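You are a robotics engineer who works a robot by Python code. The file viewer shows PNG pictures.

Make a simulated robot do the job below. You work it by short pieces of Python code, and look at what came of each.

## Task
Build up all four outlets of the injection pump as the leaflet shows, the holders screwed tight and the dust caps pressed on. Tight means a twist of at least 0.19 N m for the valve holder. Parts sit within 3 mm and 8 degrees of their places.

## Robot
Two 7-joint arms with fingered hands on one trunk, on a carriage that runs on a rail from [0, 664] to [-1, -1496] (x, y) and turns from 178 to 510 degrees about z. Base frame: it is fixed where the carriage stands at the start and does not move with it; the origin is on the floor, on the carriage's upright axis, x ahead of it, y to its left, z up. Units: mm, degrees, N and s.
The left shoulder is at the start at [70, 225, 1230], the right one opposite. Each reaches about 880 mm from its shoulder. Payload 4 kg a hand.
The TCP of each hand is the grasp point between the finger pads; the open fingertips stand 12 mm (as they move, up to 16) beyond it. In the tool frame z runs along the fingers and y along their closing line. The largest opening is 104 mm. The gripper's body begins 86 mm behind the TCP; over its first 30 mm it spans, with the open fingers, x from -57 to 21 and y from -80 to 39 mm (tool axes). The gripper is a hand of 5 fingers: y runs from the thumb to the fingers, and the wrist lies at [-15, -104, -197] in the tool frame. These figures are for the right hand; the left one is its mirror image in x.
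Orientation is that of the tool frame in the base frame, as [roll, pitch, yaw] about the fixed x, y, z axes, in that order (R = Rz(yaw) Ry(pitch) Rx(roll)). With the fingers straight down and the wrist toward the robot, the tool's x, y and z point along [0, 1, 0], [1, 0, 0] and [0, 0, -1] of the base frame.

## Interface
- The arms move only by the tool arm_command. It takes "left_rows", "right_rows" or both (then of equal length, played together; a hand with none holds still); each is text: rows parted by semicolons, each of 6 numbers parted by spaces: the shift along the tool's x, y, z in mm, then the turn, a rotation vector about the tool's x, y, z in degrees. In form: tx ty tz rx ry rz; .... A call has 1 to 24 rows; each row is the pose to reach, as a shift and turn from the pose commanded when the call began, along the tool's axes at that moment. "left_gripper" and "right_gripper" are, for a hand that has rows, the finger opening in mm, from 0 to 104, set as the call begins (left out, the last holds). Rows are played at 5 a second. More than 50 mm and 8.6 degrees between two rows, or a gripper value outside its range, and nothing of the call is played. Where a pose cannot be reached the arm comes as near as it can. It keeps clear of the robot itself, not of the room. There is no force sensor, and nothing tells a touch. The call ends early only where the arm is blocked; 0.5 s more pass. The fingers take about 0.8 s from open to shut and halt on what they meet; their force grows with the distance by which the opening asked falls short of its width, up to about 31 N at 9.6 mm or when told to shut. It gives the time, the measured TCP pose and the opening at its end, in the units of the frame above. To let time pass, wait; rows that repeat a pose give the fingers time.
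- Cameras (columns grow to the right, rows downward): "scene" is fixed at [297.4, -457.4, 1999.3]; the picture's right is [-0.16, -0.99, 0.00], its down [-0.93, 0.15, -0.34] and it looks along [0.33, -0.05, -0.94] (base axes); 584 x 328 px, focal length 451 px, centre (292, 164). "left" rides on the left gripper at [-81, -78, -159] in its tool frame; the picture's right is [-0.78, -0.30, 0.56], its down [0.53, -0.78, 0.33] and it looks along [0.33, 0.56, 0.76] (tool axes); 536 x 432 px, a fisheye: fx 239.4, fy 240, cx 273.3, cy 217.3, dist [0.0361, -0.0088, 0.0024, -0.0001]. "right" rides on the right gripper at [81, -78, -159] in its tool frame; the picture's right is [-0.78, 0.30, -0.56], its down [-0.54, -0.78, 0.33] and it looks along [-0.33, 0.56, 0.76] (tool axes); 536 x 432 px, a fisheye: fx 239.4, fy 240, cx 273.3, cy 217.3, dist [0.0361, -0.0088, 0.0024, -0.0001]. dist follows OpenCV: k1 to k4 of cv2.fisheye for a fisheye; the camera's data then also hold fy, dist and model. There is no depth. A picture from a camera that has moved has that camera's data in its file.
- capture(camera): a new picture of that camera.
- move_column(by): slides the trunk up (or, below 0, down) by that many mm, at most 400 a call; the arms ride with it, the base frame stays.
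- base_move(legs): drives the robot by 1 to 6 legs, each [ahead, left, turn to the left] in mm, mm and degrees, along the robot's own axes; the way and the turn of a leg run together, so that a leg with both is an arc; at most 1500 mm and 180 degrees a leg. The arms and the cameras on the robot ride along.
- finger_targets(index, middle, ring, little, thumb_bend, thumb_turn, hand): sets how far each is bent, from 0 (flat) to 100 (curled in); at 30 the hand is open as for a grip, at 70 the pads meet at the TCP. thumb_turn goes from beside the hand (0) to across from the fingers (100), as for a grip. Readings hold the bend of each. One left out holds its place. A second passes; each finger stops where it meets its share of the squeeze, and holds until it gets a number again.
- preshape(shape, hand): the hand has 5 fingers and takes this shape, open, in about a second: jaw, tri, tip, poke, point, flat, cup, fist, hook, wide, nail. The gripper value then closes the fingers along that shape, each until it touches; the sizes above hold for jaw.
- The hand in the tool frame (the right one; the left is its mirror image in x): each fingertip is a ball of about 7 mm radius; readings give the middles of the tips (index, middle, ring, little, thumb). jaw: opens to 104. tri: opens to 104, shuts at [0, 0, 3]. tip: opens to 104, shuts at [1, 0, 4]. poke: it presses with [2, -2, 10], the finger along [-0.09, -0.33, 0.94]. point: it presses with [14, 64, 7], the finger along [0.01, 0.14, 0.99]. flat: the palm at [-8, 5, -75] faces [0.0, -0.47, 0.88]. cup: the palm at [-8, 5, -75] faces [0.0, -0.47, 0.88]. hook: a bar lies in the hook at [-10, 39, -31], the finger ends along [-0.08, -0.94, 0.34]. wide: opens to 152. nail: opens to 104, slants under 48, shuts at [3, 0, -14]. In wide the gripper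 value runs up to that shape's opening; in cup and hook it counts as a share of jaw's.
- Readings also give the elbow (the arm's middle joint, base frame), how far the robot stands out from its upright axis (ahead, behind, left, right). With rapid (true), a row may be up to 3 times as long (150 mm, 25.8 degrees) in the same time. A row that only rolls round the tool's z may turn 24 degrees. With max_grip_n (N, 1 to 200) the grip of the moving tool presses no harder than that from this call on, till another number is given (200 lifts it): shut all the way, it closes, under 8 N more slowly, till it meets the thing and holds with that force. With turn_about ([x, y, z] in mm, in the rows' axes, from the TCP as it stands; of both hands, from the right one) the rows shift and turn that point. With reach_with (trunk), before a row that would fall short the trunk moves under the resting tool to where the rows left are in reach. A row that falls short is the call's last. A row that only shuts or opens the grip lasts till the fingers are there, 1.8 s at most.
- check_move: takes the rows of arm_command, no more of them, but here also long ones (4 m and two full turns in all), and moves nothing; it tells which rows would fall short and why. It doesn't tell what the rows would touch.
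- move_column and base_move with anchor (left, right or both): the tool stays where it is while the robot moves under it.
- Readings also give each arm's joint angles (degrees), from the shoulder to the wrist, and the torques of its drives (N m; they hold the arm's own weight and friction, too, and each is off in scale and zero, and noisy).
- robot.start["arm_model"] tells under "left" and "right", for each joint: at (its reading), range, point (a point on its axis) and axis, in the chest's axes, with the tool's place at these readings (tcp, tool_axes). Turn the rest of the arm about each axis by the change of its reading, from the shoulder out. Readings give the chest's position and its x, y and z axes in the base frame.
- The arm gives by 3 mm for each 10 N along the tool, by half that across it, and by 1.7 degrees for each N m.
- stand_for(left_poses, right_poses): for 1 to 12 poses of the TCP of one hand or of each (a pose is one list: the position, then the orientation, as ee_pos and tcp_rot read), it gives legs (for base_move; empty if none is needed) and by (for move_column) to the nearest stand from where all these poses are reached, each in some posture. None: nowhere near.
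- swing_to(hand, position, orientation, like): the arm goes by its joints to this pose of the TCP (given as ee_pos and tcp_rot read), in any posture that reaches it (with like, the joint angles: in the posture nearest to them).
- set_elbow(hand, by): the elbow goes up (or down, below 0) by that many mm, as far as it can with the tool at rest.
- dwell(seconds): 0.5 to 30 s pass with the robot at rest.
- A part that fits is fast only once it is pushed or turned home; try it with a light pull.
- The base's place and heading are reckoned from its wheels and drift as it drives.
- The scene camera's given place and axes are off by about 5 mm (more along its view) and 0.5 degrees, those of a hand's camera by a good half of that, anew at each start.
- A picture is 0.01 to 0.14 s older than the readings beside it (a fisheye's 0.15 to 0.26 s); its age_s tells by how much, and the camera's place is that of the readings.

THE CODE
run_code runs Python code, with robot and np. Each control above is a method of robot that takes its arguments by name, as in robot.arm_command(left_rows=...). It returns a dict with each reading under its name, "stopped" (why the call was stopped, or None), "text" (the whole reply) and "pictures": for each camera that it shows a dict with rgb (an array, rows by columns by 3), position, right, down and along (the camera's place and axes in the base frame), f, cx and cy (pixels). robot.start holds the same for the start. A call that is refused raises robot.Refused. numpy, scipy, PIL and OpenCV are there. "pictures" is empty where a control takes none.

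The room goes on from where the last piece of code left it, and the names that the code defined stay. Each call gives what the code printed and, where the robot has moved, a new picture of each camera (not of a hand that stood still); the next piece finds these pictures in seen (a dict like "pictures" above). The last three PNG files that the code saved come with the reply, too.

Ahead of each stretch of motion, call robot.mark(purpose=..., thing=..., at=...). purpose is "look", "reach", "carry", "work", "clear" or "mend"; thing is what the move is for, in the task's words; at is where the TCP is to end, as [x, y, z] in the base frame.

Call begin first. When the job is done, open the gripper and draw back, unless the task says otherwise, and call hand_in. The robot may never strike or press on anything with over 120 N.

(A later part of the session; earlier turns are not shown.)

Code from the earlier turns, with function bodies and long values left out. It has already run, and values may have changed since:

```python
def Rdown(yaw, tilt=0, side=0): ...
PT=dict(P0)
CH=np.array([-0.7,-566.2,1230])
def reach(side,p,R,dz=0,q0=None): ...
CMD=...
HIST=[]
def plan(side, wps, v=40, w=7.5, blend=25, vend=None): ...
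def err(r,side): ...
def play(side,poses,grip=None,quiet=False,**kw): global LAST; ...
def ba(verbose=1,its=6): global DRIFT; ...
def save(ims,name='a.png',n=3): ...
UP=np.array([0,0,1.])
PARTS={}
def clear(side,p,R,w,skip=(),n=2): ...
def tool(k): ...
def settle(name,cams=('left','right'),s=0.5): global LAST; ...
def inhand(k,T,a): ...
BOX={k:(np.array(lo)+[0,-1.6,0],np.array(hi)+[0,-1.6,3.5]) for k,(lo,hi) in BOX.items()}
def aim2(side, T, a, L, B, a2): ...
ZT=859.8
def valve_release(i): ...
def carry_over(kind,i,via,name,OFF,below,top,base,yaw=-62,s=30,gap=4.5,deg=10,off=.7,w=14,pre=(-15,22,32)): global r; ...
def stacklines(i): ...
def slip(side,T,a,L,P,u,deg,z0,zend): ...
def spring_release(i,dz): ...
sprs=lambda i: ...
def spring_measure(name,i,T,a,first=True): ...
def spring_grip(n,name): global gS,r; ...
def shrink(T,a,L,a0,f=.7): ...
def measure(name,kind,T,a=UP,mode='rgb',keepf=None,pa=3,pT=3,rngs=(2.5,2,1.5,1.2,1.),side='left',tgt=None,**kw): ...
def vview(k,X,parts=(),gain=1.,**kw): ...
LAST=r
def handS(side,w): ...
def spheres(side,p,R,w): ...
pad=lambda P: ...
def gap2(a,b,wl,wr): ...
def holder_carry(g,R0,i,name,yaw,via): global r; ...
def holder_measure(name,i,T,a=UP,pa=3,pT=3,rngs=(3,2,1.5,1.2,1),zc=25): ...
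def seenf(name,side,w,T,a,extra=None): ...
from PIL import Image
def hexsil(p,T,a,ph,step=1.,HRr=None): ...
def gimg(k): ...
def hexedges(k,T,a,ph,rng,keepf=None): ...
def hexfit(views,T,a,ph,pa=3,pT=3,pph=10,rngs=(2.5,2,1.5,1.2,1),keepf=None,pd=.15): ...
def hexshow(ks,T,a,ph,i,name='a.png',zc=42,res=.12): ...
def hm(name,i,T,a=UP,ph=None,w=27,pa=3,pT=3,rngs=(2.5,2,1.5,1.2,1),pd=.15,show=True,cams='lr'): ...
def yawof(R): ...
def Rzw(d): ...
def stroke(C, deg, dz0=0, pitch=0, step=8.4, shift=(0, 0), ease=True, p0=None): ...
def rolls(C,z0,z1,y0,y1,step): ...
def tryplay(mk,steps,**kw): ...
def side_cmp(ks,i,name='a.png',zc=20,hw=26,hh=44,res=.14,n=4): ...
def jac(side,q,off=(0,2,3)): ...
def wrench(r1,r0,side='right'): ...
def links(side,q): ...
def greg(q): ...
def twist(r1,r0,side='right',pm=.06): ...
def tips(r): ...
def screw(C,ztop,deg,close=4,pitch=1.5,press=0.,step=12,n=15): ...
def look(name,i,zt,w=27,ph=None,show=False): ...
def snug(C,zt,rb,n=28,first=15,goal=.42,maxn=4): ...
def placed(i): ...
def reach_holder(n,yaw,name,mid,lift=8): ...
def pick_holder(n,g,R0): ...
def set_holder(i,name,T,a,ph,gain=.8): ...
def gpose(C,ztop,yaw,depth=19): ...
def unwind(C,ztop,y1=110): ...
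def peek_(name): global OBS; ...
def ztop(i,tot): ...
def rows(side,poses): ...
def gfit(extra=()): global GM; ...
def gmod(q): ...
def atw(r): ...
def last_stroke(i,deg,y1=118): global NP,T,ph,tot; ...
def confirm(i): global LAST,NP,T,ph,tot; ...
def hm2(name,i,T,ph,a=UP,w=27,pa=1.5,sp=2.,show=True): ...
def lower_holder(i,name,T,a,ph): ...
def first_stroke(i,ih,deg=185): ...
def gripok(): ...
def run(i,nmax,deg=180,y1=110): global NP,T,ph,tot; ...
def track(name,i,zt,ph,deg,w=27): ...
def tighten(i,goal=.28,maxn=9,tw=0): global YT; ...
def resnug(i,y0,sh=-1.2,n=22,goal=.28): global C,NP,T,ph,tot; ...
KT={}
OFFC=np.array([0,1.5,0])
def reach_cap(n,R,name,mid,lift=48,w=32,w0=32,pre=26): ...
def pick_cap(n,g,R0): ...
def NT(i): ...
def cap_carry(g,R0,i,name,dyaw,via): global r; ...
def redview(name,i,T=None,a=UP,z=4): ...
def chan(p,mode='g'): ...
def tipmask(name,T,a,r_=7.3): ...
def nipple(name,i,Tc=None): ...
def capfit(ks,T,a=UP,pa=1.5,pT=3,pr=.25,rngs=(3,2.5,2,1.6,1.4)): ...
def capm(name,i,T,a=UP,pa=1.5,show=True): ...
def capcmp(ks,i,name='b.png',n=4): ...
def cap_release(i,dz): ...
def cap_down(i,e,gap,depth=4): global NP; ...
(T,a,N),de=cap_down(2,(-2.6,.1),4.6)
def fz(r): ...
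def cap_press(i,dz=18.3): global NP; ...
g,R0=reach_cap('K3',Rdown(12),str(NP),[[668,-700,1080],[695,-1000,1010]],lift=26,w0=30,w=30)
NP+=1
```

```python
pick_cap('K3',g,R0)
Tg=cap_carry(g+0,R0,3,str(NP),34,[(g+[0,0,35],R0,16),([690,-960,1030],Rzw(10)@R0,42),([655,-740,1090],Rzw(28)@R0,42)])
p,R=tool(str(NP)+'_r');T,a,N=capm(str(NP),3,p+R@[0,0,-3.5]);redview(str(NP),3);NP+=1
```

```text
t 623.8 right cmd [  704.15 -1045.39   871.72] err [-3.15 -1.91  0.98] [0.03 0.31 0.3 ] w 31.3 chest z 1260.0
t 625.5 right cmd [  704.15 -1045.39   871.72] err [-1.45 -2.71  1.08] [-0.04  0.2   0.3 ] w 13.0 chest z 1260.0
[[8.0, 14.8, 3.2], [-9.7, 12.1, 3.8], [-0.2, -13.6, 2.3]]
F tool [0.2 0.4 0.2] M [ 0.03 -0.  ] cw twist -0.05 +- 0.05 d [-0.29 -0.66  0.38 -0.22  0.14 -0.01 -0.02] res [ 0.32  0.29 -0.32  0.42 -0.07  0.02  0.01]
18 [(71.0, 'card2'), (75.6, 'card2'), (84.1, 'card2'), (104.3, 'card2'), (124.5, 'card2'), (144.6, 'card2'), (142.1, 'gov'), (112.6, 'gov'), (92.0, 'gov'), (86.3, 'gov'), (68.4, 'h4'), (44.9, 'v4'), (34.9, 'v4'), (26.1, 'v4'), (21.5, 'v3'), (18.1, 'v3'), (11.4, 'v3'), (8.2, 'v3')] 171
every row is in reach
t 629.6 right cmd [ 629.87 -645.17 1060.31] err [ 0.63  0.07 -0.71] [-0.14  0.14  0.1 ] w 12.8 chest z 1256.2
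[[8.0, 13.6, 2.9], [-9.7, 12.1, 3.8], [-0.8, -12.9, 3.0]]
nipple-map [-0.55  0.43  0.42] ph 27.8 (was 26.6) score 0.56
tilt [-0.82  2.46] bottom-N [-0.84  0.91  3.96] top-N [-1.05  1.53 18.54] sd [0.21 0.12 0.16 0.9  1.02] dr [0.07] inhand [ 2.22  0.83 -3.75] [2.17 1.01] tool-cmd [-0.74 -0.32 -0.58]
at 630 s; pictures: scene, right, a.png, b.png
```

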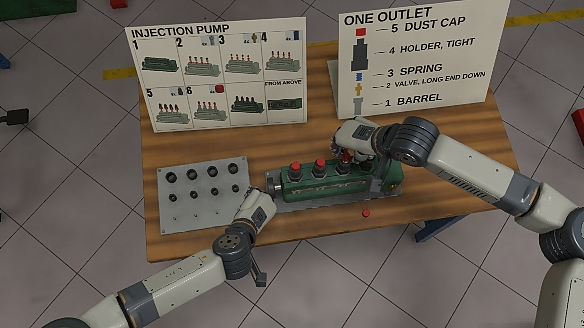

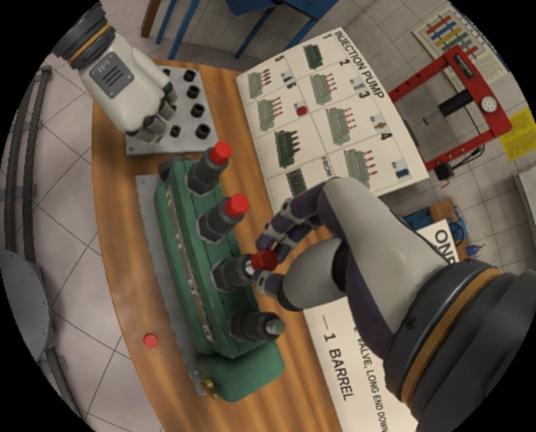

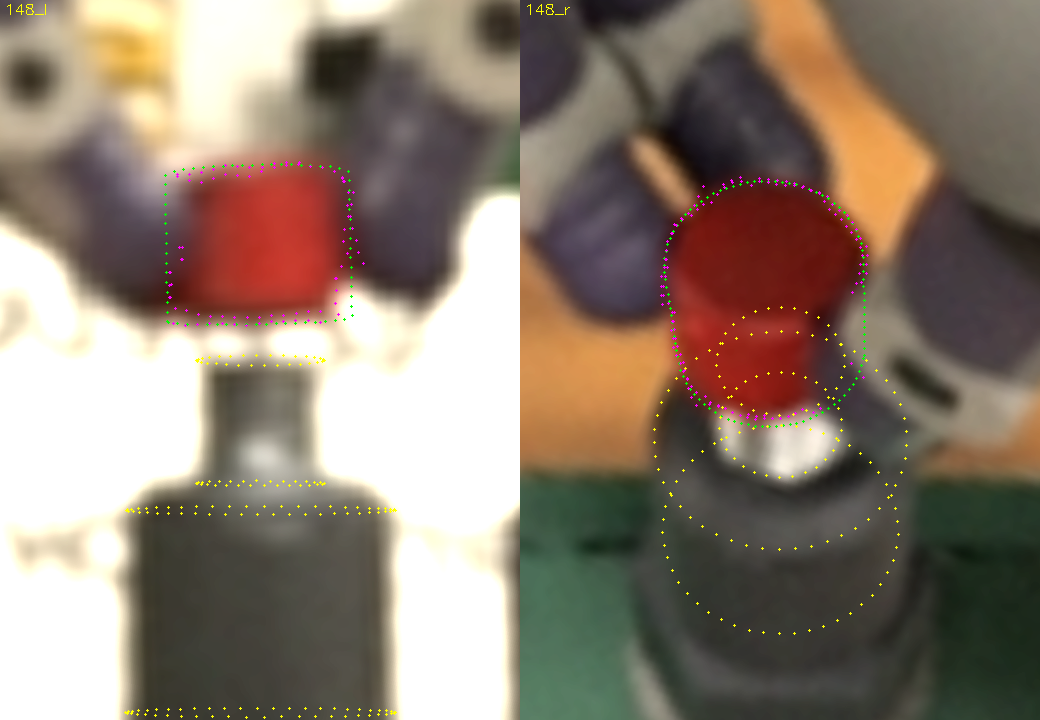

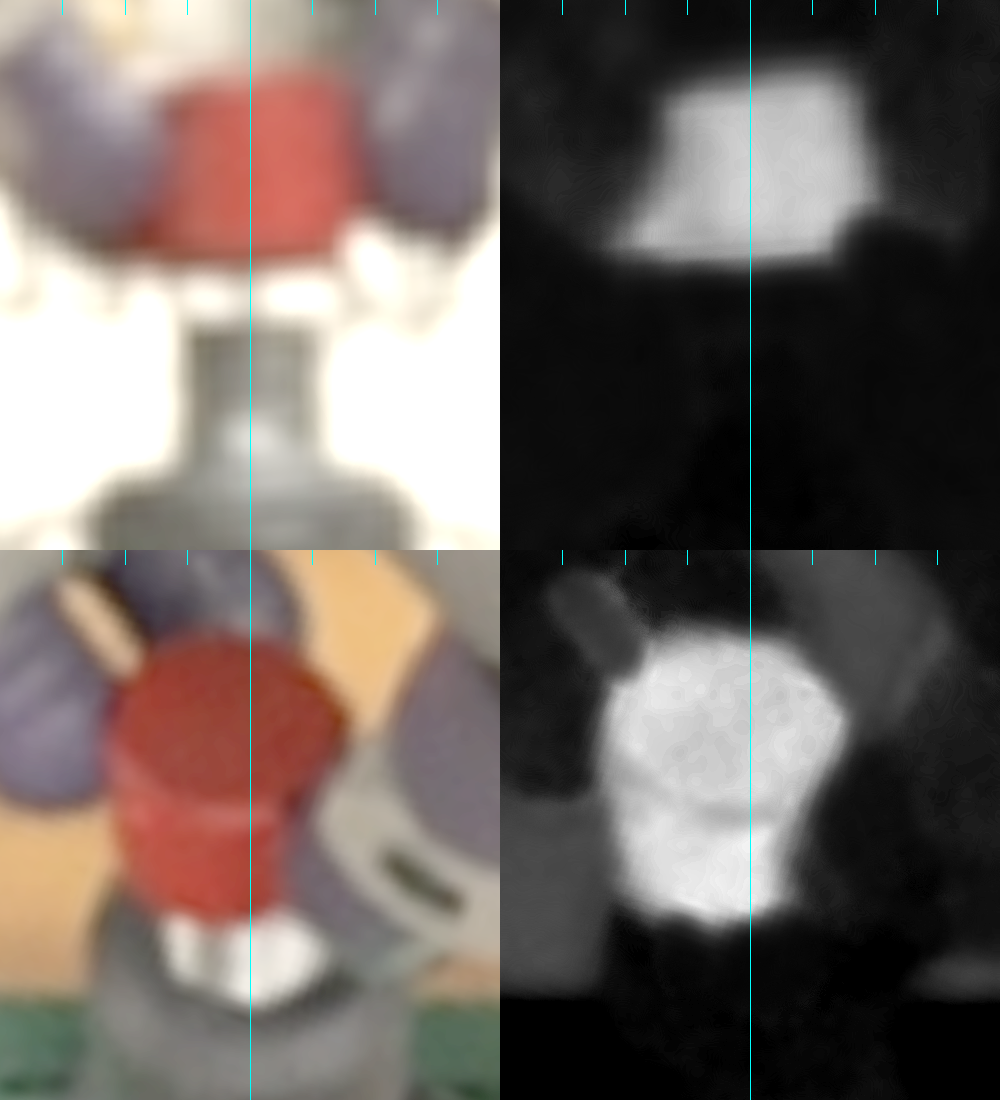

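```python
def cap_down2(i,e,gap,a,depth=4):
    global NP
    B=N+[e[0],e[1],gap];Tq=B+14.6*a;e0=err(LAST,'right')[0];PR=[aim2('right',Tq,a,14.6,N+[0,0,z],UP) for z in(gap-1,2,.3,-1.5,-depth)]
    robot.mark(purpose='carry',thing='dust cap',at=list(PR[-1][0]))
    r=play('right',PR);F=fz(r);print(F,tips(r));name=str(NP);NP+=1;peek_(name);de=err(r,'right')[0]-e0;print('extra error',de)
    o=capm(name,i,N+[0,0,14.6-depth+max(de[2],0)]);return o,de,F
(T,a,N),de,F=cap_down2(3,(-.3,1.15),4.2,a)
if F[2]>-1.8 and de[2]<1.6:F=cap_press(3)
```

```text
t 631.3 right cmd [ 630.33 -646.8  1052.02] err [-1.13 -1.4   0.98] [-0.36  0.35  0.2 ] w 11.1 chest z 1256.2
[ 0.02  0.29 -0.46] [[8.0, 13.6, 2.9], [-9.7, 12.1, 3.8], [-0.8, -12.9, 3.0]]
extra error [-1.86 -1.17  1.69]
nipple-map [-0.49  0.31  0.66] ph 28.6 (was 26.6) score 0.60
tilt [-0.88 -2.04] bottom-N [-0.98  0.01 -2.92] top-N [-1.21 -0.51 11.67] sd [0.27 0.2  0.23 1.18 1.23] dr [0.41] inhand [ 2.51  1.09 -3.25] [ 1.4  -1.27] tool-cmd [-1.32 -1.1   1.46]
at 631 s; pictures: scene, right, a.png
```

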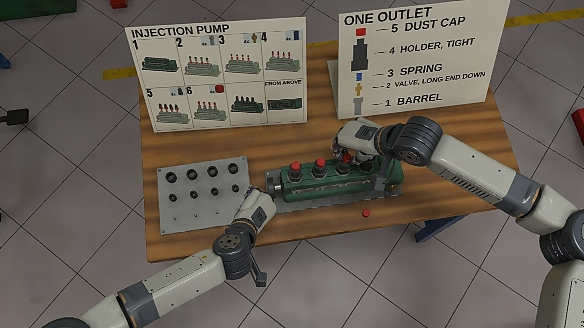

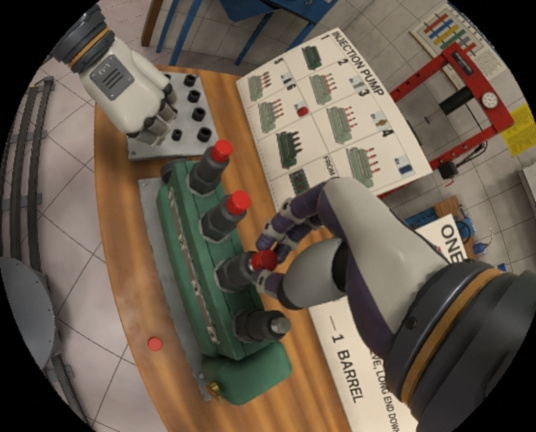

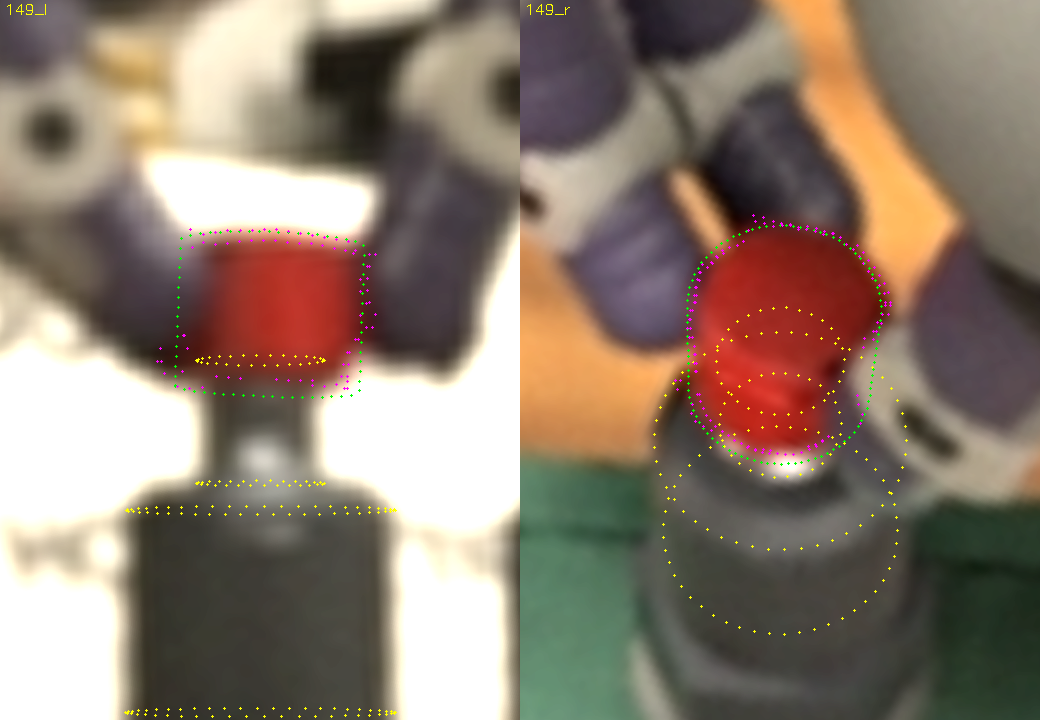

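```python
F=cap_press(3,19.2)
for y in(-40,-30,-20,-10,0,10):
  for tl,sd in((0,0),(8,0),(-8,0),(15,0),(-15,0)):
    R=Rdown(y,tl,sd);g_=np.array([*KT['K4'][:2],ZT+9.1])-R@(OFFC+[0,0,3.7]);print(y,tl,clear('right',g_,R,28,('K4','table'),3),np.round(reach('right',g_,R,dz=LAST['chest position'][2]-CH[2])[1],1))
print(BOX)
```

```text
t 632.6 right cmd [ 630.33 -646.8  1032.82] err [-0.03 -2.1  10.78] [ 0.01 -0.56  0.16] w 12.0 chest z 1256.5
press [ -3.04   1.59 -14.9 ] [[8.5, 13.5, 3.6], [-9.0, 11.9, 2.6], [-0.8, -12.2, 2.4]]
t 633.6 right cmd [ 630.33 -646.8  1047.92] err [-1.43 -0.8  -2.62] [-0.01  0.43  0.09] w 11.9 chest z 1256.4
pull [-3.65 -1.21  4.63] [[7.7, 14.2, 4.7], [-8.9, 12.2, 3.6], [-0.2, -11.8, 0.9]]
-40 0 [(9.5, 'plate', 0), (20.5, 'lower', 5), (24.8, 'gov', 6)] 0.0
-40 8 [(8.9, 'plate', 1), (12.2, 'lower', 6), (14.6, 'gov', 20)] 0.0
-40 -8 [(10.4, 'plate', 0), (25.9, 'lower', 2), (34.2, 'gov', 2)] 0.0
-40 15 [(4.6, 'gov', 20), (4.6, 'lower', 6), (7.3, 'plate', 1)] 0.0
-40 -15 [(11.7, 'plate', 0), (27.8, 'lower', 2), (36.6, 'gov', 2)] 0.0
-30 0 [(8.8, 'plate', 0), (19.2, 'lower', 5), (24.7, 'gov', 41)] 0.0
-30 8 [(8.0, 'plate', 1), (10.0, 'lower', 6), (14.7, 'gov', 41)] 0.0
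-30 -8 [(9.8, 'plate', 0), (25.0, 'lower', 2), (34.1, 'gov', 14)] 0.0
-30 15 [(1.5, 'lower', 6), (6.4, 'plate', 1), (6.7, 'gov', 41)] 0.0
-30 -15 [(11.1, 'plate', 0), (27.2, 'lower', 2), (36.5, 'gov', 14)] 0.0
-20 0 [(8.8, 'plate', 0), (18.7, 'lower', 5), (21.1, 'lever', 30)] 0.0
-20 8 [(7.8, 'plate', 1), (8.8, 'lower', 6), (9.0, 'lever', 30)] 0.0
-20 -8 [(9.7, 'plate', 0), (24.9, 'lower', 2), (32.7, 'gov', 14)] 0.0
-20 15 [(-1.1, 'lever', 30), (-0.3, 'lower', 6), (2.3, 'gov', 25)] 0.0
-20 -15 [(11.1, 'plate', 0), (27.2, 'lower', 2), (35.1, 'gov', 14)] 0.0
-10 0 [(9.3, 'plate', 0), (14.5, 'lever', 30), (19.0, 'lower', 5)] 0.0
-10 8 [(3.4, 'lever', 30), (8.1, 'plate', 1), (8.6, 'lower', 6)] 0.0
-10 -8 [(10.3, 'plate', 0), (25.3, 'lower', 2), (26.6, 'lever', 30)] 0.0
-10 15 [(-4.1, 'lever', 30), (-0.8, 'lower', 6), (0.8, 'gov', 30)] 0.0
-10 -15 [(11.6, 'plate', 0), (27.8, 'lower', 2), (34.5, 'gov', 14)] 0.0
0 0 [(10.0, 'lever', 30), (10.5, 'plate', 0), (15.1, 'gov', 30)] 0.0
0 8 [(3.0, 'gov', 30), (3.0, 'lever', 30), (9.1, 'plate', 1)] 0.0
0 -8 [(11.4, 'plate', 0), (20.3, 'lever', 30), (26.5, 'lower', 2)] 0.0
0 15 [(-7.1, 'gov', 30), (-0.1, 'lower', 6), (1.7, 'lever', 30)] 0.0
0 -15 [(12.7, 'plate', 0), (29.0, 'lower', 2), (30.3, 'lever', 30)] 0.0
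10 0 [(8.1, 'gov', 30), (9.0, 'lever', 30), (9.2, 'plate', 13)] 0.0
10 8 [(-3.8, 'gov', 30), (8.0, 'lever', 30), (8.0, 'plate', 38)] 0.0
10 -8 [(10.1, 'plate', 13), (15.4, 'lever', 30), (20.5, 'gov', 30)] 0.0
10 15 [(-12.5, 'gov', 30), (-0.9, 'lower', 41), (2.2, 'upper', 30)] 0.0
10 -15 [(11.5, 'plate', 13), (23.7, 'lever', 30), (27.6, 'lower', 14)] 0.0
{'upper': (array([ 602. , -734.6,  860. ]), array([ 660. , -496.6,  973.5])), 'lower': (array([ 590. , -736.6,  860. ]), array([ 671. , -494.6,  928.5])), 'gov': (array([ 586. , -790.6,  860. ]), array([ 674. , -736.6,  971.5])), 'lever': (array([ 574. , -773.6,  905. ]), array([ 588. , -759.6,  958.5])), 'disc': (array([ 603. , -473.6,  866. ]), array([ 658. , -459.6,  925.5])), 'plate': (array([ 571. , -803.6,  850. ]), array([ 690. , -458.6,  865. ])), 'tray': (array([ 561, -417,  850]), array([ 740.5, -177. ,  870.5]))}
at 634 s; pictures: scene, right, b.png
```

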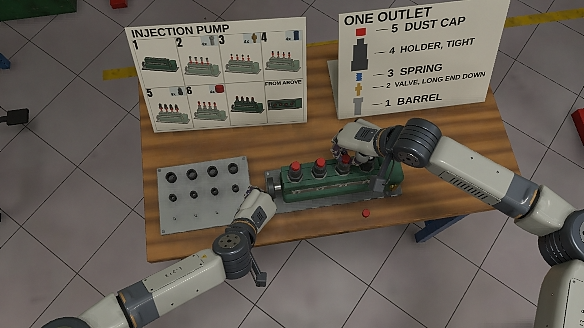

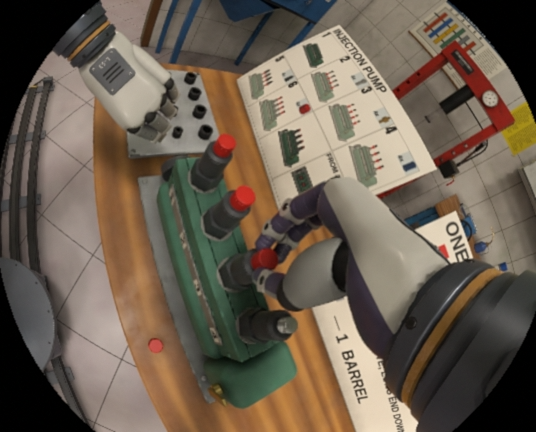

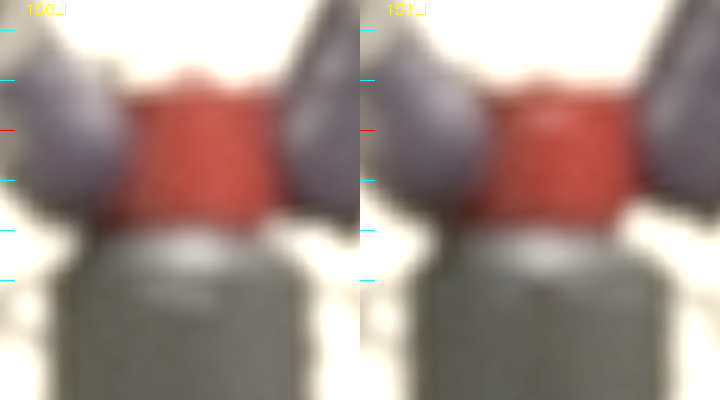

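```python
p,R=CMD['right'];r=play('right',[(p+[2.2,.8,.3],R)]);F=fz(r);print(F)
assert F[2]>3
cap_release(3,-3)
g,R0=reach_cap('K4',Rdown(-22),str(NP),[[560,-680,1075],[528,-698,985]],lift=26,w0=30,w=30);NP+=1
```

```text
t 634.3 right cmd [ 632.53 -646.   1048.22] err [-3.73 -0.4   0.48] [-0.    0.15  0.18] w 11.1 chest z 1256.1
[-1.81  0.4   0.79]
Traceback (most recent call last):
  File "code190", line 2, in <module>
    assert F[2]>3
           ^^^^^^
AssertionError
at 634 s; pictures: scene, right
```

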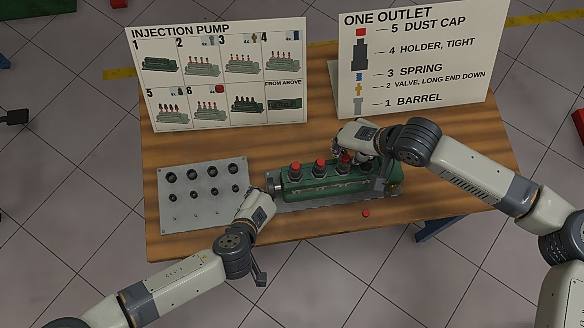

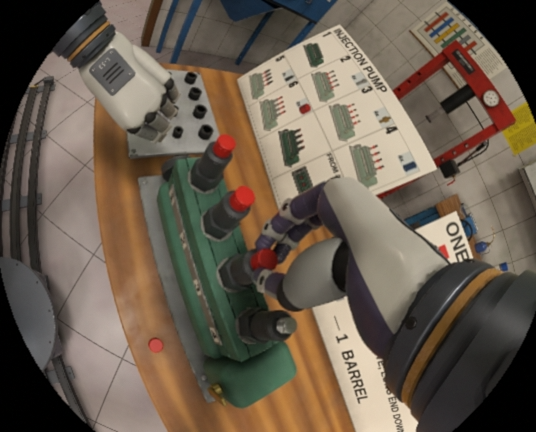

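```python
name=str(NP);NP+=1;peek_(name);capcmp(['150_l','151_l',name+'_l'],3);print(tips(LAST));T,a,N=capm(name,3,N+[0,0,6])
```

```text
[[7.7, 14.2, 4.7], [-7.6, 12.6, 4.2], [-1.3, -11.5, 2.3]]
nipple-map [-0.82  0.1   1.01] ph 28.7 (was 26.6) score 0.64
tilt [-0.54 -0.64] bottom-N [ -0.53  -0.07 -10.32] top-N [-0.67 -0.23  4.28] sd [0.19 0.12 0.23 0.96 1.31] dr [0.09] inhand [ 2.33  1.54 -2.82] [2.53 0.05] tool-cmd [-3.76 -2.02 -1.38]
at 634 s; pictures: b.png, a.png
```

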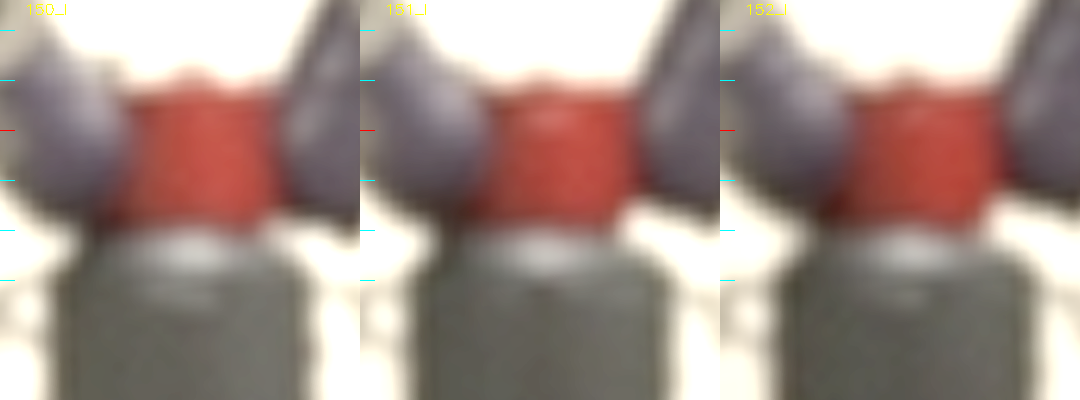

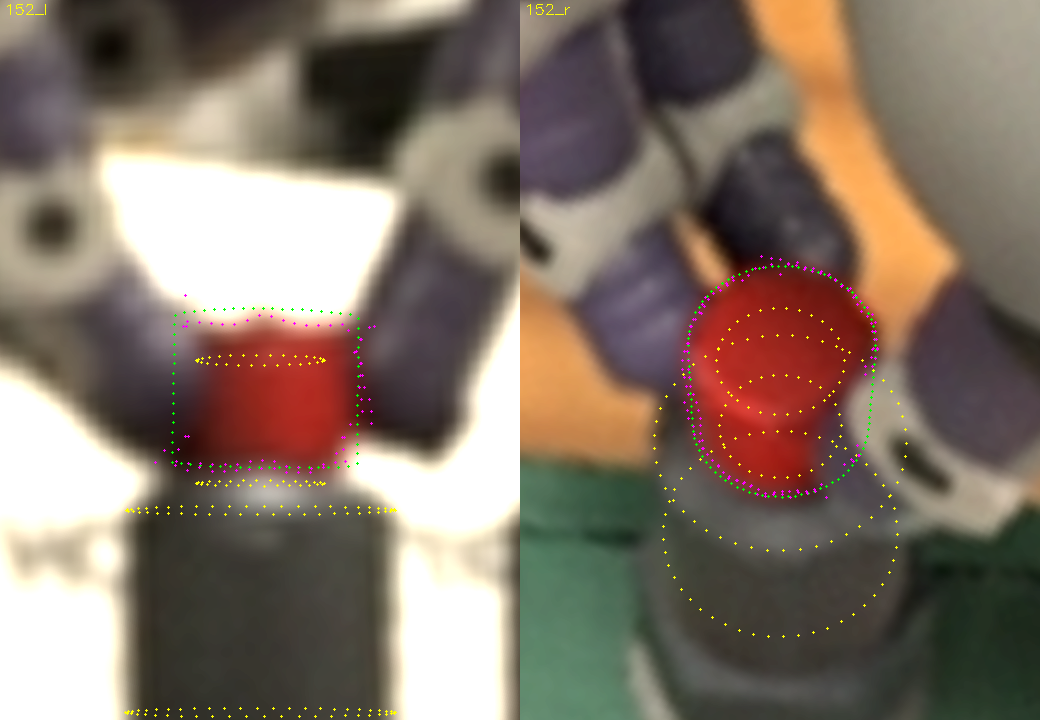

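```python
p,R=CMD['right'];r=play('right',[(p+[.4,0,1.5],R),(p+[.4,0,2.8],R)]);F=fz(r);print(F,tips(r));name=str(NP);NP+=1;peek_(name);capcmp(['150_l','152_l',name+'_l'],3)
```

```text
t 635.2 right cmd [ 632.93 -646.   1051.02] err [-2.43 -0.7   1.08] [0.06 0.22 0.08] w 11.6 chest z 1256.0
[-0.1   1.62  1.5 ] [[8.5, 13.2, 3.1], [-8.9, 11.4, 3.5], [-1.7, -11.9, 3.1]]
at 635 s; pictures: scene, b.png
```

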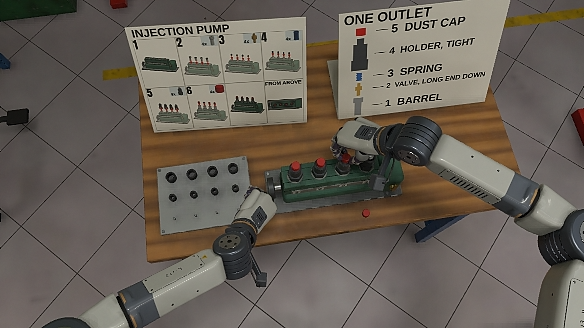

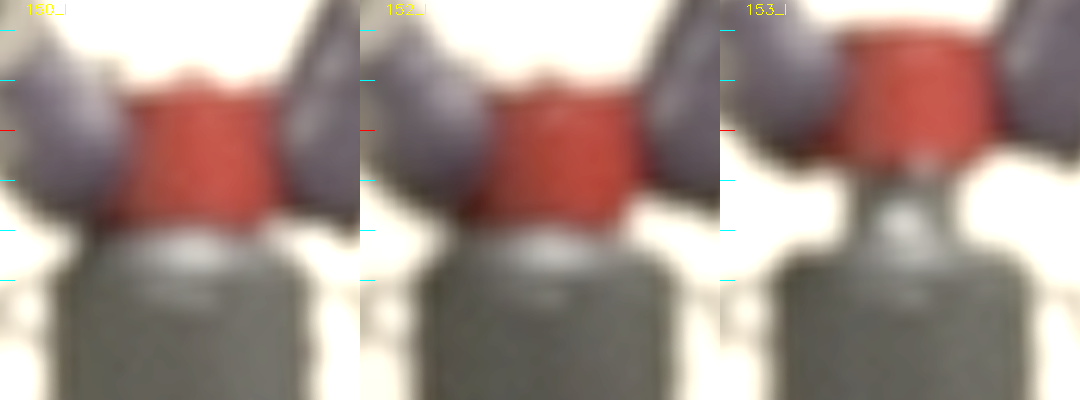

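```python
p,R=CMD['right'];robot.mark(purpose='mend',thing='dust cap',at=list(p-[0,0,6]));d=np.array([-.3,-.7,0])
r=play('right',[(p+d-[0,0,z],R) for z in(2.5,5,8,12,16,20,20)]);F=fz(r);print('press',F,tips(r));k1=str(NP);NP+=1;peek_(k1);zp=r['right_ee_pos'][2];p2=CMD['right'][0]
r=play('right',[(p2+[0,0,z],R) for z in(6,11,zp-p2[2]+1.2,zp-p2[2]+2.6)]);F=fz(r);print('pull',F,tips(r));k2=str(NP);NP+=1;settle(k2);ba(0);print(fz(LAST),LAST['right_ee_pos'][2]-zp)
capcmp(['150_l',k1+'_l',k2+'_l'],3)
ims=[]
for i,ks in((1,['139_l',k2+'_l']),(2,['145_l',k2+'_l'])):
    capcmp(ks,i,'a.png');ims.append(np.array(Image.open('a.png')))
save(ims,'a.png',2)
```

```text
t 637.0 right cmd [ 632.63 -646.7  1031.02] err [-2.63 -0.1  10.88] [ 0.36 -0.48  0.25] w 12.5 chest z 1255.6
press [  1.69   0.06 -15.09] [[8.5, 13.2, 3.1], [-9.2, 9.9, 2.5], [-0.5, -14.0, 3.1]]
t 638.3 right cmd [ 632.63 -646.7  1044.5 ] err [-2.03 -1.6   0.7 ] [-0.01  0.29  0.18] w 11.8 chest z 1255.4
pull [0.4  0.3  0.33] [[8.6, 15.0, 2.7], [-9.3, 11.2, 3.9], [-0.5, -14.0, 3.1]]
[-0.28  0.15  0.38] 3.5
at 639 s; pictures: scene, right, b.png, a.png
```

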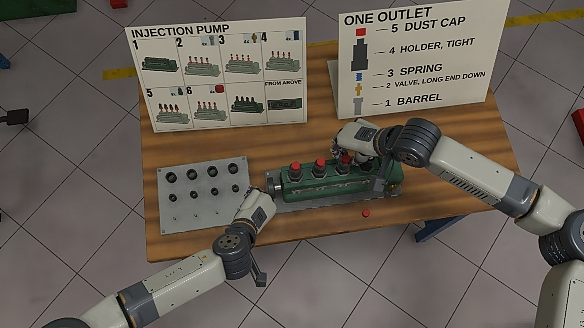

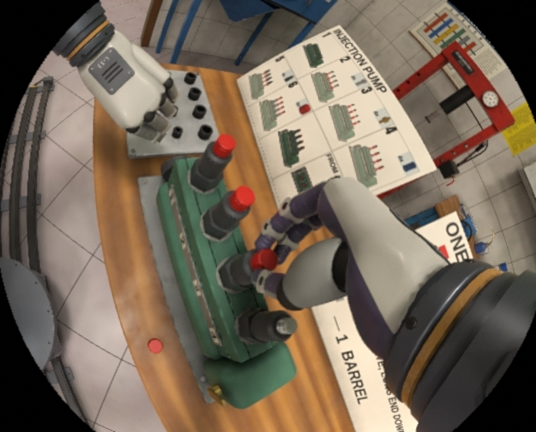

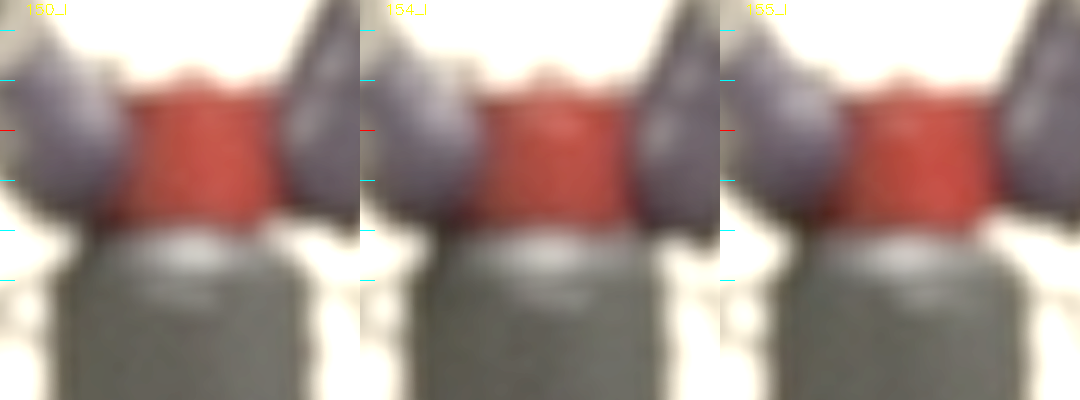

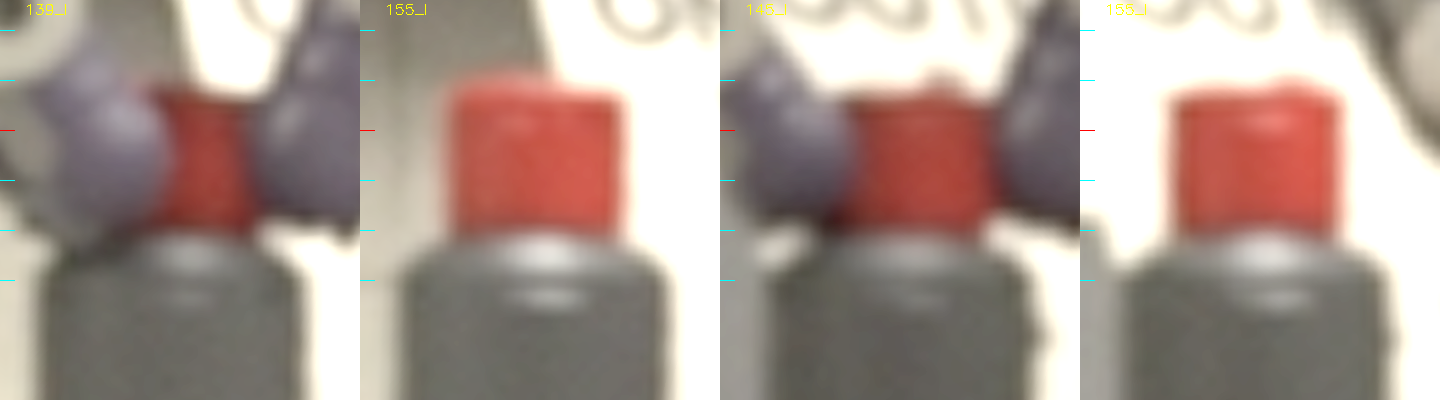

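```python
p,R=CMD['right'];r=play('right',[(p+[0,0,1.1],R),(p+[0,0,2.2],R)]);print(fz(r));k3=str(NP);NP+=1;settle(k3);ba(0);print(fz(LAST),LAST['right_ee_pos'][2]-zp)
capcmp([k1+'_l',k2+'_l',k3+'_l'],3)
```

```text
t 639.5 right cmd [ 632.63 -646.7  1046.7 ] err [-2.53 -0.8  -0.8 ] [-0.08  0.36  0.19] w 10.6 chest z 1255.6
[0.74 0.01 5.53]
[0.23 0.06 0.6 ] 6.2999999999999545
at 640 s; pictures: scene, right, b.png
```

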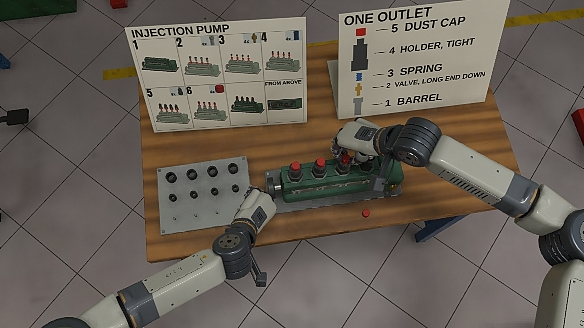

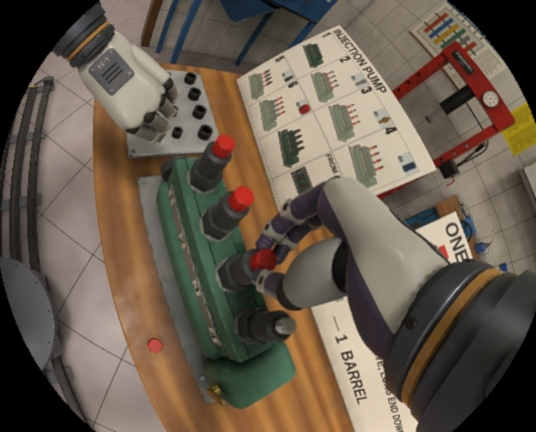

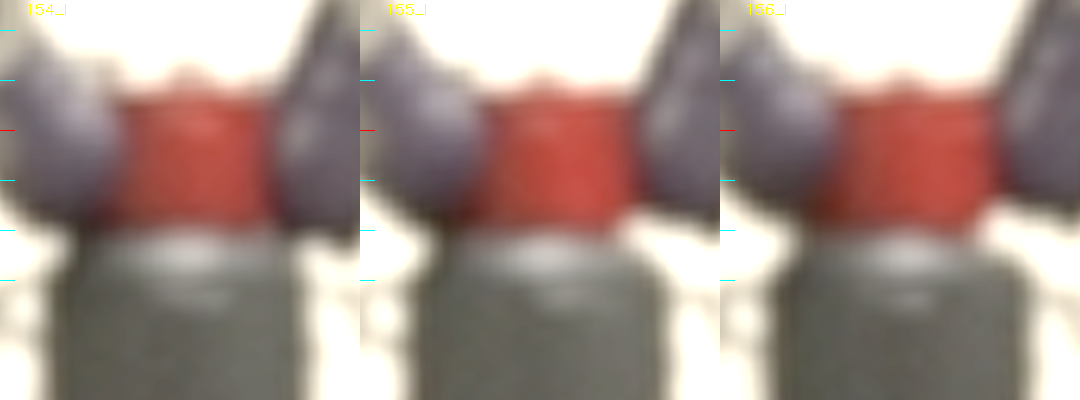

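```python
k4=str(NP);NP+=1;peek_(k4);capcmp([k1+'_l',k3+'_l',k4+'_l'],3)
for h in HIST:
    if 599.5<h[2]['time']<604 or 616.5<h[2]['time']<619.5:print(h[2]['time'],np.round(h[1][0],1),h[2]['right_ee_pos'],fz(h[2]))
```

```text
600.5 [ 629.8 -528.3 1046.7] [627.2, -526.9, 1045.1] [ 0.92 -2.59  1.37]
601.7 [ 629.3 -526.6 1048.9] [627.6, -528.2, 1046.3] [ 0.13 -1.96  6.44]
602.6 [ 629.3 -526.6 1045.4] [626.6, -527.7, 1046.8] [-0.43 -0.5   0.56]
617.1 [ 632.6 -587.4 1048.4] [631.0, -587.9, 1047.0] [ 0.37 -1.59  4.88]
618.0 [ 632.6 -587.4 1045.9] [630.0, -589.5, 1046.4] [-0.01  0.14 -0.44]
at 640 s; pictures: b.png
```

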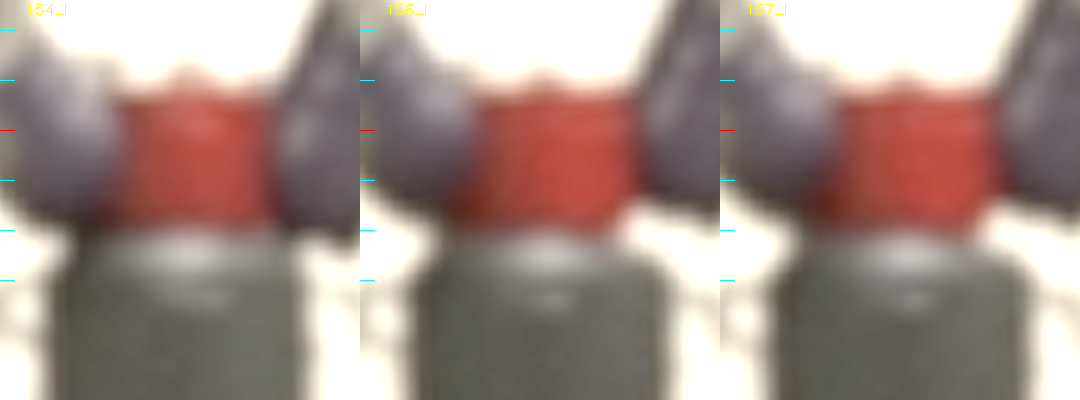

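```python
def home(i,zc=1031.0,close=0):
    global NP
    p,R=CMD['right'];robot.mark(purpose='mend' if i<4 else 'work',thing='dust cap',at=[p[0],p[1],1042]);n=int(np.ceil((p[2]-zc)/4))
    at=lambda z:(np.array([p[0],p[1],z]),R)
    r=play('right',[at(p[2])]*close+[at(z) for z in np.linspace(p[2],zc,n+1)[1:]]+[at(zc)],grip=0,max_grip_n=17);F=fz(r);print('press',F,tips(r));k=str(NP);NP+=1;peek_(k)
    assert F[2]<-10
    r=play('right',[at(zc+5),at(zc+10)]);print('eased',fz(r),tips(r))
    robot.mark(purpose='clear',thing='dust cap',at=[p[0],p[1],1068])
    r=play('right',[at(zc+11),at(zc+12)],grip=30,quiet=True);print(tips(r));assert r['right_fingertips'][4][1]<-19
    PARTS['v%d'%i]=(*PT['P%d'%i][:2],9.4,1048.8);return k
def over_cap(i,yaw):
    global NP
    R=Rdown(yaw);g=np.array([*(PT['P%d'%i][:2]+[1.6,1.0]),1043.5])-R@[.3,0,0];p,R0=CMD['right']
    PR=plan('right',[(p+[0,0,27],R0,12),(g+[0,0,27],R,30),(g+[0,0,8],R,10),(g,R,6)],blend=10);print(len(PR),[clear('right',p,R,30,(),1)[0][:2] for p,R in PR])
    robot.mark(purpose='mend',thing='dust cap',at=list(g));r=play('right',PR);print(fz(r));k=str(NP);NP+=1;peek_(k)
    T,a=capfit([k+'_l',k+'_r'],NT(i)+[0,0,4.6],UP,pa=.3,pT=1);print('cap-N',T-NT(i),'inhand',inhand(k+'_r',T,a)[0]);return k
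k3=home(3);k2=over_cap(2,48);capcmp([k3+'_l',k2+'_l'],3)
```

```text
t 641.3 right cmd [ 632.63 -646.7  1031.  ] err [-2.53  1.2  12.6 ] [ 0.5  -0.48  0.15] w 12.0 chest z 1256.1
press [ -0.56   0.5  -14.42] [[9.2, 12.8, 2.8], [-9.1, 10.0, 2.4], [-0.7, -12.7, 3.1]]
t 642.1 right cmd [ 632.63 -646.7  1041.  ] err [-3.13 -1.6   2.5 ] [0.06 0.22 0.18] w 11.1 chest z 1255.7
eased [-0.44 -1.18 -1.21] [[9.2, 12.8, 2.8], [-9.2, 11.0, 3.5], [-0.8, -12.9, 3.0]]
[[8.9, 21.8, 5.2], [-9.2, 22.5, 4.3], [-0.5, -24.1, 3.4]]
9 [(3.9, 'v3'), (5.7, 'v3'), (10.8, 'v3'), (11.0, 'v2'), (12.5, 'v2'), (5.4, 'v2'), (2.9, 'v2'), (2.9, 'v2'), (2.9, 'h2')]
t 645.9 right cmd [ 631.52 -586.54 1043.5 ] err [-3.52 -0.06  0.7 ] [-0.07  0.07  0.  ] w 29.5 chest z 1255.9
[-0.59 -0.66  1.01]
cap-N [-1.67 -0.25  4.59] inhand [ 0.82 -1.67 -4.84]
at 646 s; pictures: scene, right, b.png
```

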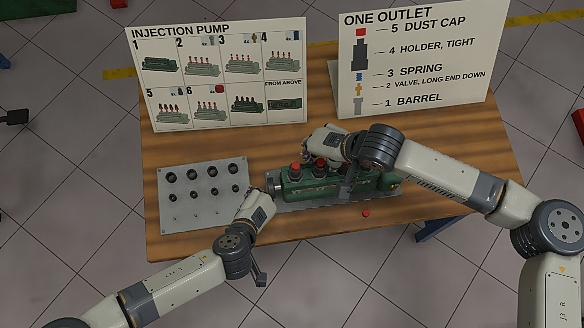

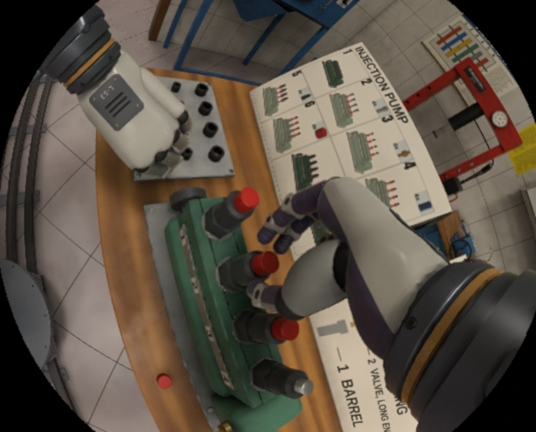

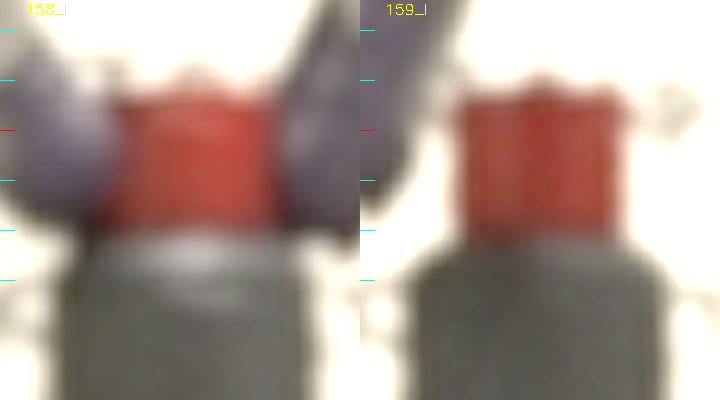

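```python
ka=home(2,1031.5,close=3);kb=over_cap(1,56);kc=home(1,1031.5,close=3);capcmp([ka+'_l',kb+'_l'],2);capcmp([kb+'_l',kc+'_l'],1,'a.png')
```

```text
t 648.4 right cmd [ 631.52 -586.54 1031.5 ] err [-2.72 -0.06 11.4 ] [ 0.17 -0.56 -0.1 ] w 9.3 chest z 1260.1
press [ -1.44  -0.34 -13.23] [[9.1, 9.7, 4.0], [-8.3, 11.0, 3.6], [0.6, -14.8, 3.5]]
t 649.1 right cmd [ 631.52 -586.54 1041.5 ] err [-1.82  1.54  1.4 ] [-0.14 -0.01 -0.  ] w 9.2 chest z 1260.1
eased [-0.04 -0.41 -1.35] [[9.1, 9.7, 4.0], [-8.3, 11.0, 3.6], [0.9, -13.5, 3.1]]
[[9.3, 22.6, 4.0], [-9.0, 22.1, 3.7], [-0.3, -24.4, 2.7]]
9 [(2.9, 'v2'), (5.3, 'v2'), (11.3, 'v2'), (10.7, 'v1'), (12.4, 'v1'), (5.4, 'v1'), (3.0, 'v1'), (3.0, 'v1'), (3.0, 'v1')]
t 652.2 right cmd [ 631.47 -528.51 1043.5 ] err [-1.17 -0.89  0.2 ] [-0.06 -0.08 -0.  ] w 30.8 chest z 1258.0
[ 0.27  0.21 -0.44]
cap-N [-1.96 -0.4   4.61] inhand [ 0.98 -1.93 -4.97]
t 654.5 right cmd [ 631.47 -528.51 1031.5 ] err [-2.87 -0.09 10.3 ] [ 0.3  -0.45  0.  ] w 11.6 chest z 1257.4
press [  1.22   1.88 -14.33] [[9.6, 9.9, 3.6], [-8.8, 11.7, 2.0], [0.4, -12.8, 3.3]]
t 655.2 right cmd [ 631.47 -528.51 1041.5 ] err [-2.97 -0.79  1.4 ] [-0.17  0.11 -0.  ] w 11.0 chest z 1258.4
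eased [ 1.38 -0.06 -0.22] [[9.3, 11.2, 4.1], [-8.1, 13.6, 3.1], [0.4, -12.8, 3.3]]
[[9.5, 21.5, 4.0], [-9.4, 22.5, 3.4], [0.0, -22.6, 2.5]]
at 656 s; pictures: scene, right, b.png, a.png
```

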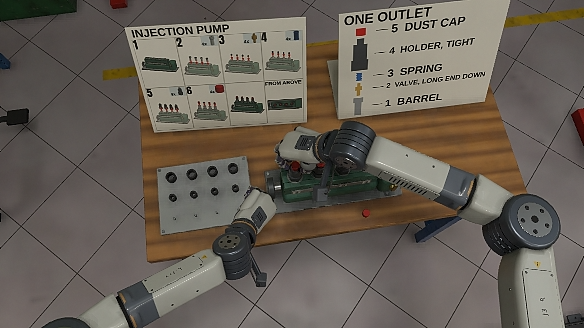

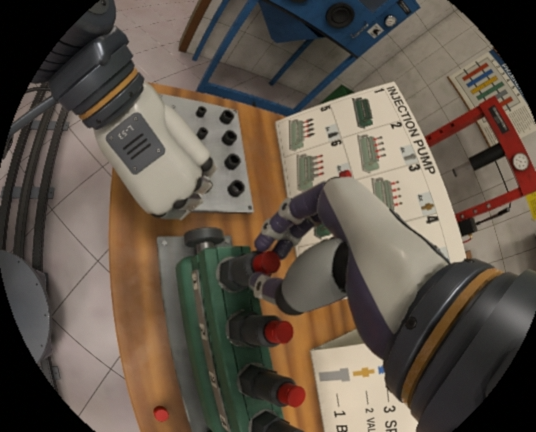

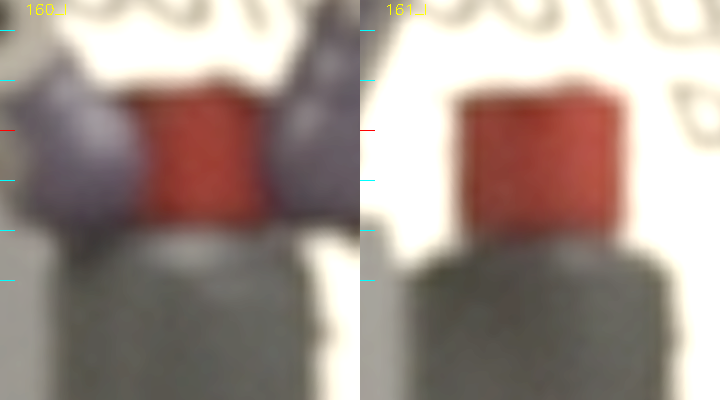

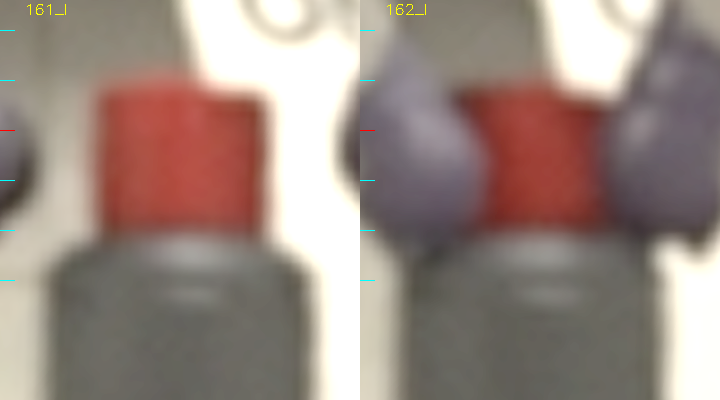

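```python
p,R=CMD['right'];at=lambda z:(np.array([p[0]+.5,p[1],z]),R)
robot.mark(purpose='mend',thing='dust cap',at=[p[0],p[1],1044])
r=play('right',[at(1046.)]*4+[at(z) for z in(1042,1038,1033.5,1033.5)],grip=0,max_grip_n=17);F=fz(r);print('press',F,tips(r),r['right_ee_pos']);kd=str(NP);NP+=1;peek_(kd);capcmp(['139_l',kc+'_l',kd+'_l'],1)
r=play('right',[at(1038.5),at(1043.)]);print('eased',fz(r),tips(r))
robot.mark(purpose='clear',thing='dust cap',at=[p[0],p[1],1070])
r=play('right',[at(1044),at(1045)],grip=30,quiet=True);print(tips(r));assert r['right_fingertips'][4][1]<-19
g,R0=reach_cap('K4',Rdown(-22),str(NP),[[570,-620,1078],[528,-695,990]],lift=27,w0=30,w=30);NP+=1
```

```text
t 658.2 right cmd [ 631.97 -528.51 1033.5 ] err [-2.57 -0.29  8.5 ] [ 0.39 -0.5   0.  ] w 12.1 chest z 1258.3
press [ -0.37   1.78 -13.4 ] [[9.4, 11.3, 3.0], [-9.1, 11.7, 2.1], [-0.6, -14.6, 2.8]] [629.4, -528.8, 1042.0]
t 658.9 right cmd [ 631.97 -528.51 1043.  ] err [-3.47  0.31  2.2 ] [-0.06 -0.08 -0.1 ] w 11.3 chest z 1258.9
eased [-0.11  1.12 -2.32] [[9.4, 9.9, 4.4], [-9.2, 12.3, 3.0], [-0.6, -14.6, 2.8]]
[[8.8, 20.9, 4.2], [-8.7, 21.3, 2.6], [0.0, -23.5, 2.7]]
17 [(2.8, 'v1'), (11.9, 'v1'), (12.6, 'v1'), (14.5, 'v1'), (16.7, 'v2'), (19.2, 'v2'), (29.8, 'v2'), (29.0, 'v3'), (31.5, 'v3'), (36.5, 'h3'), (45.3, 'h4'), (42.5, 'upper'), (34.0, 'gov'), (25.6, 'lower'), (21.7, 'lower'), (20.3, 'lower'), (16.9, 'K4')] 63 at grasp [(7.8, 'plate', 0), (18.3, 'lower', 5)]
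every row is in reach
t 663.6 right cmd [ 533.   -699.35  898.6 ] err [-1.5  -2.05 -0.1 ] [0. 0. 0.] w 31.5 chest z 1255.8
seen-map [-0.1  -0.22  0.  ] [-0.16] tool-cmd [-3.5  -1.51 -0.39] e [3.4  1.29 0.39] [[7.9, 22.3, 4.0], [-9.6, 21.8, 4.0], [0.0, -23.5, 2.7]]
at 664 s; pictures: scene, right, b.png, a.png
```

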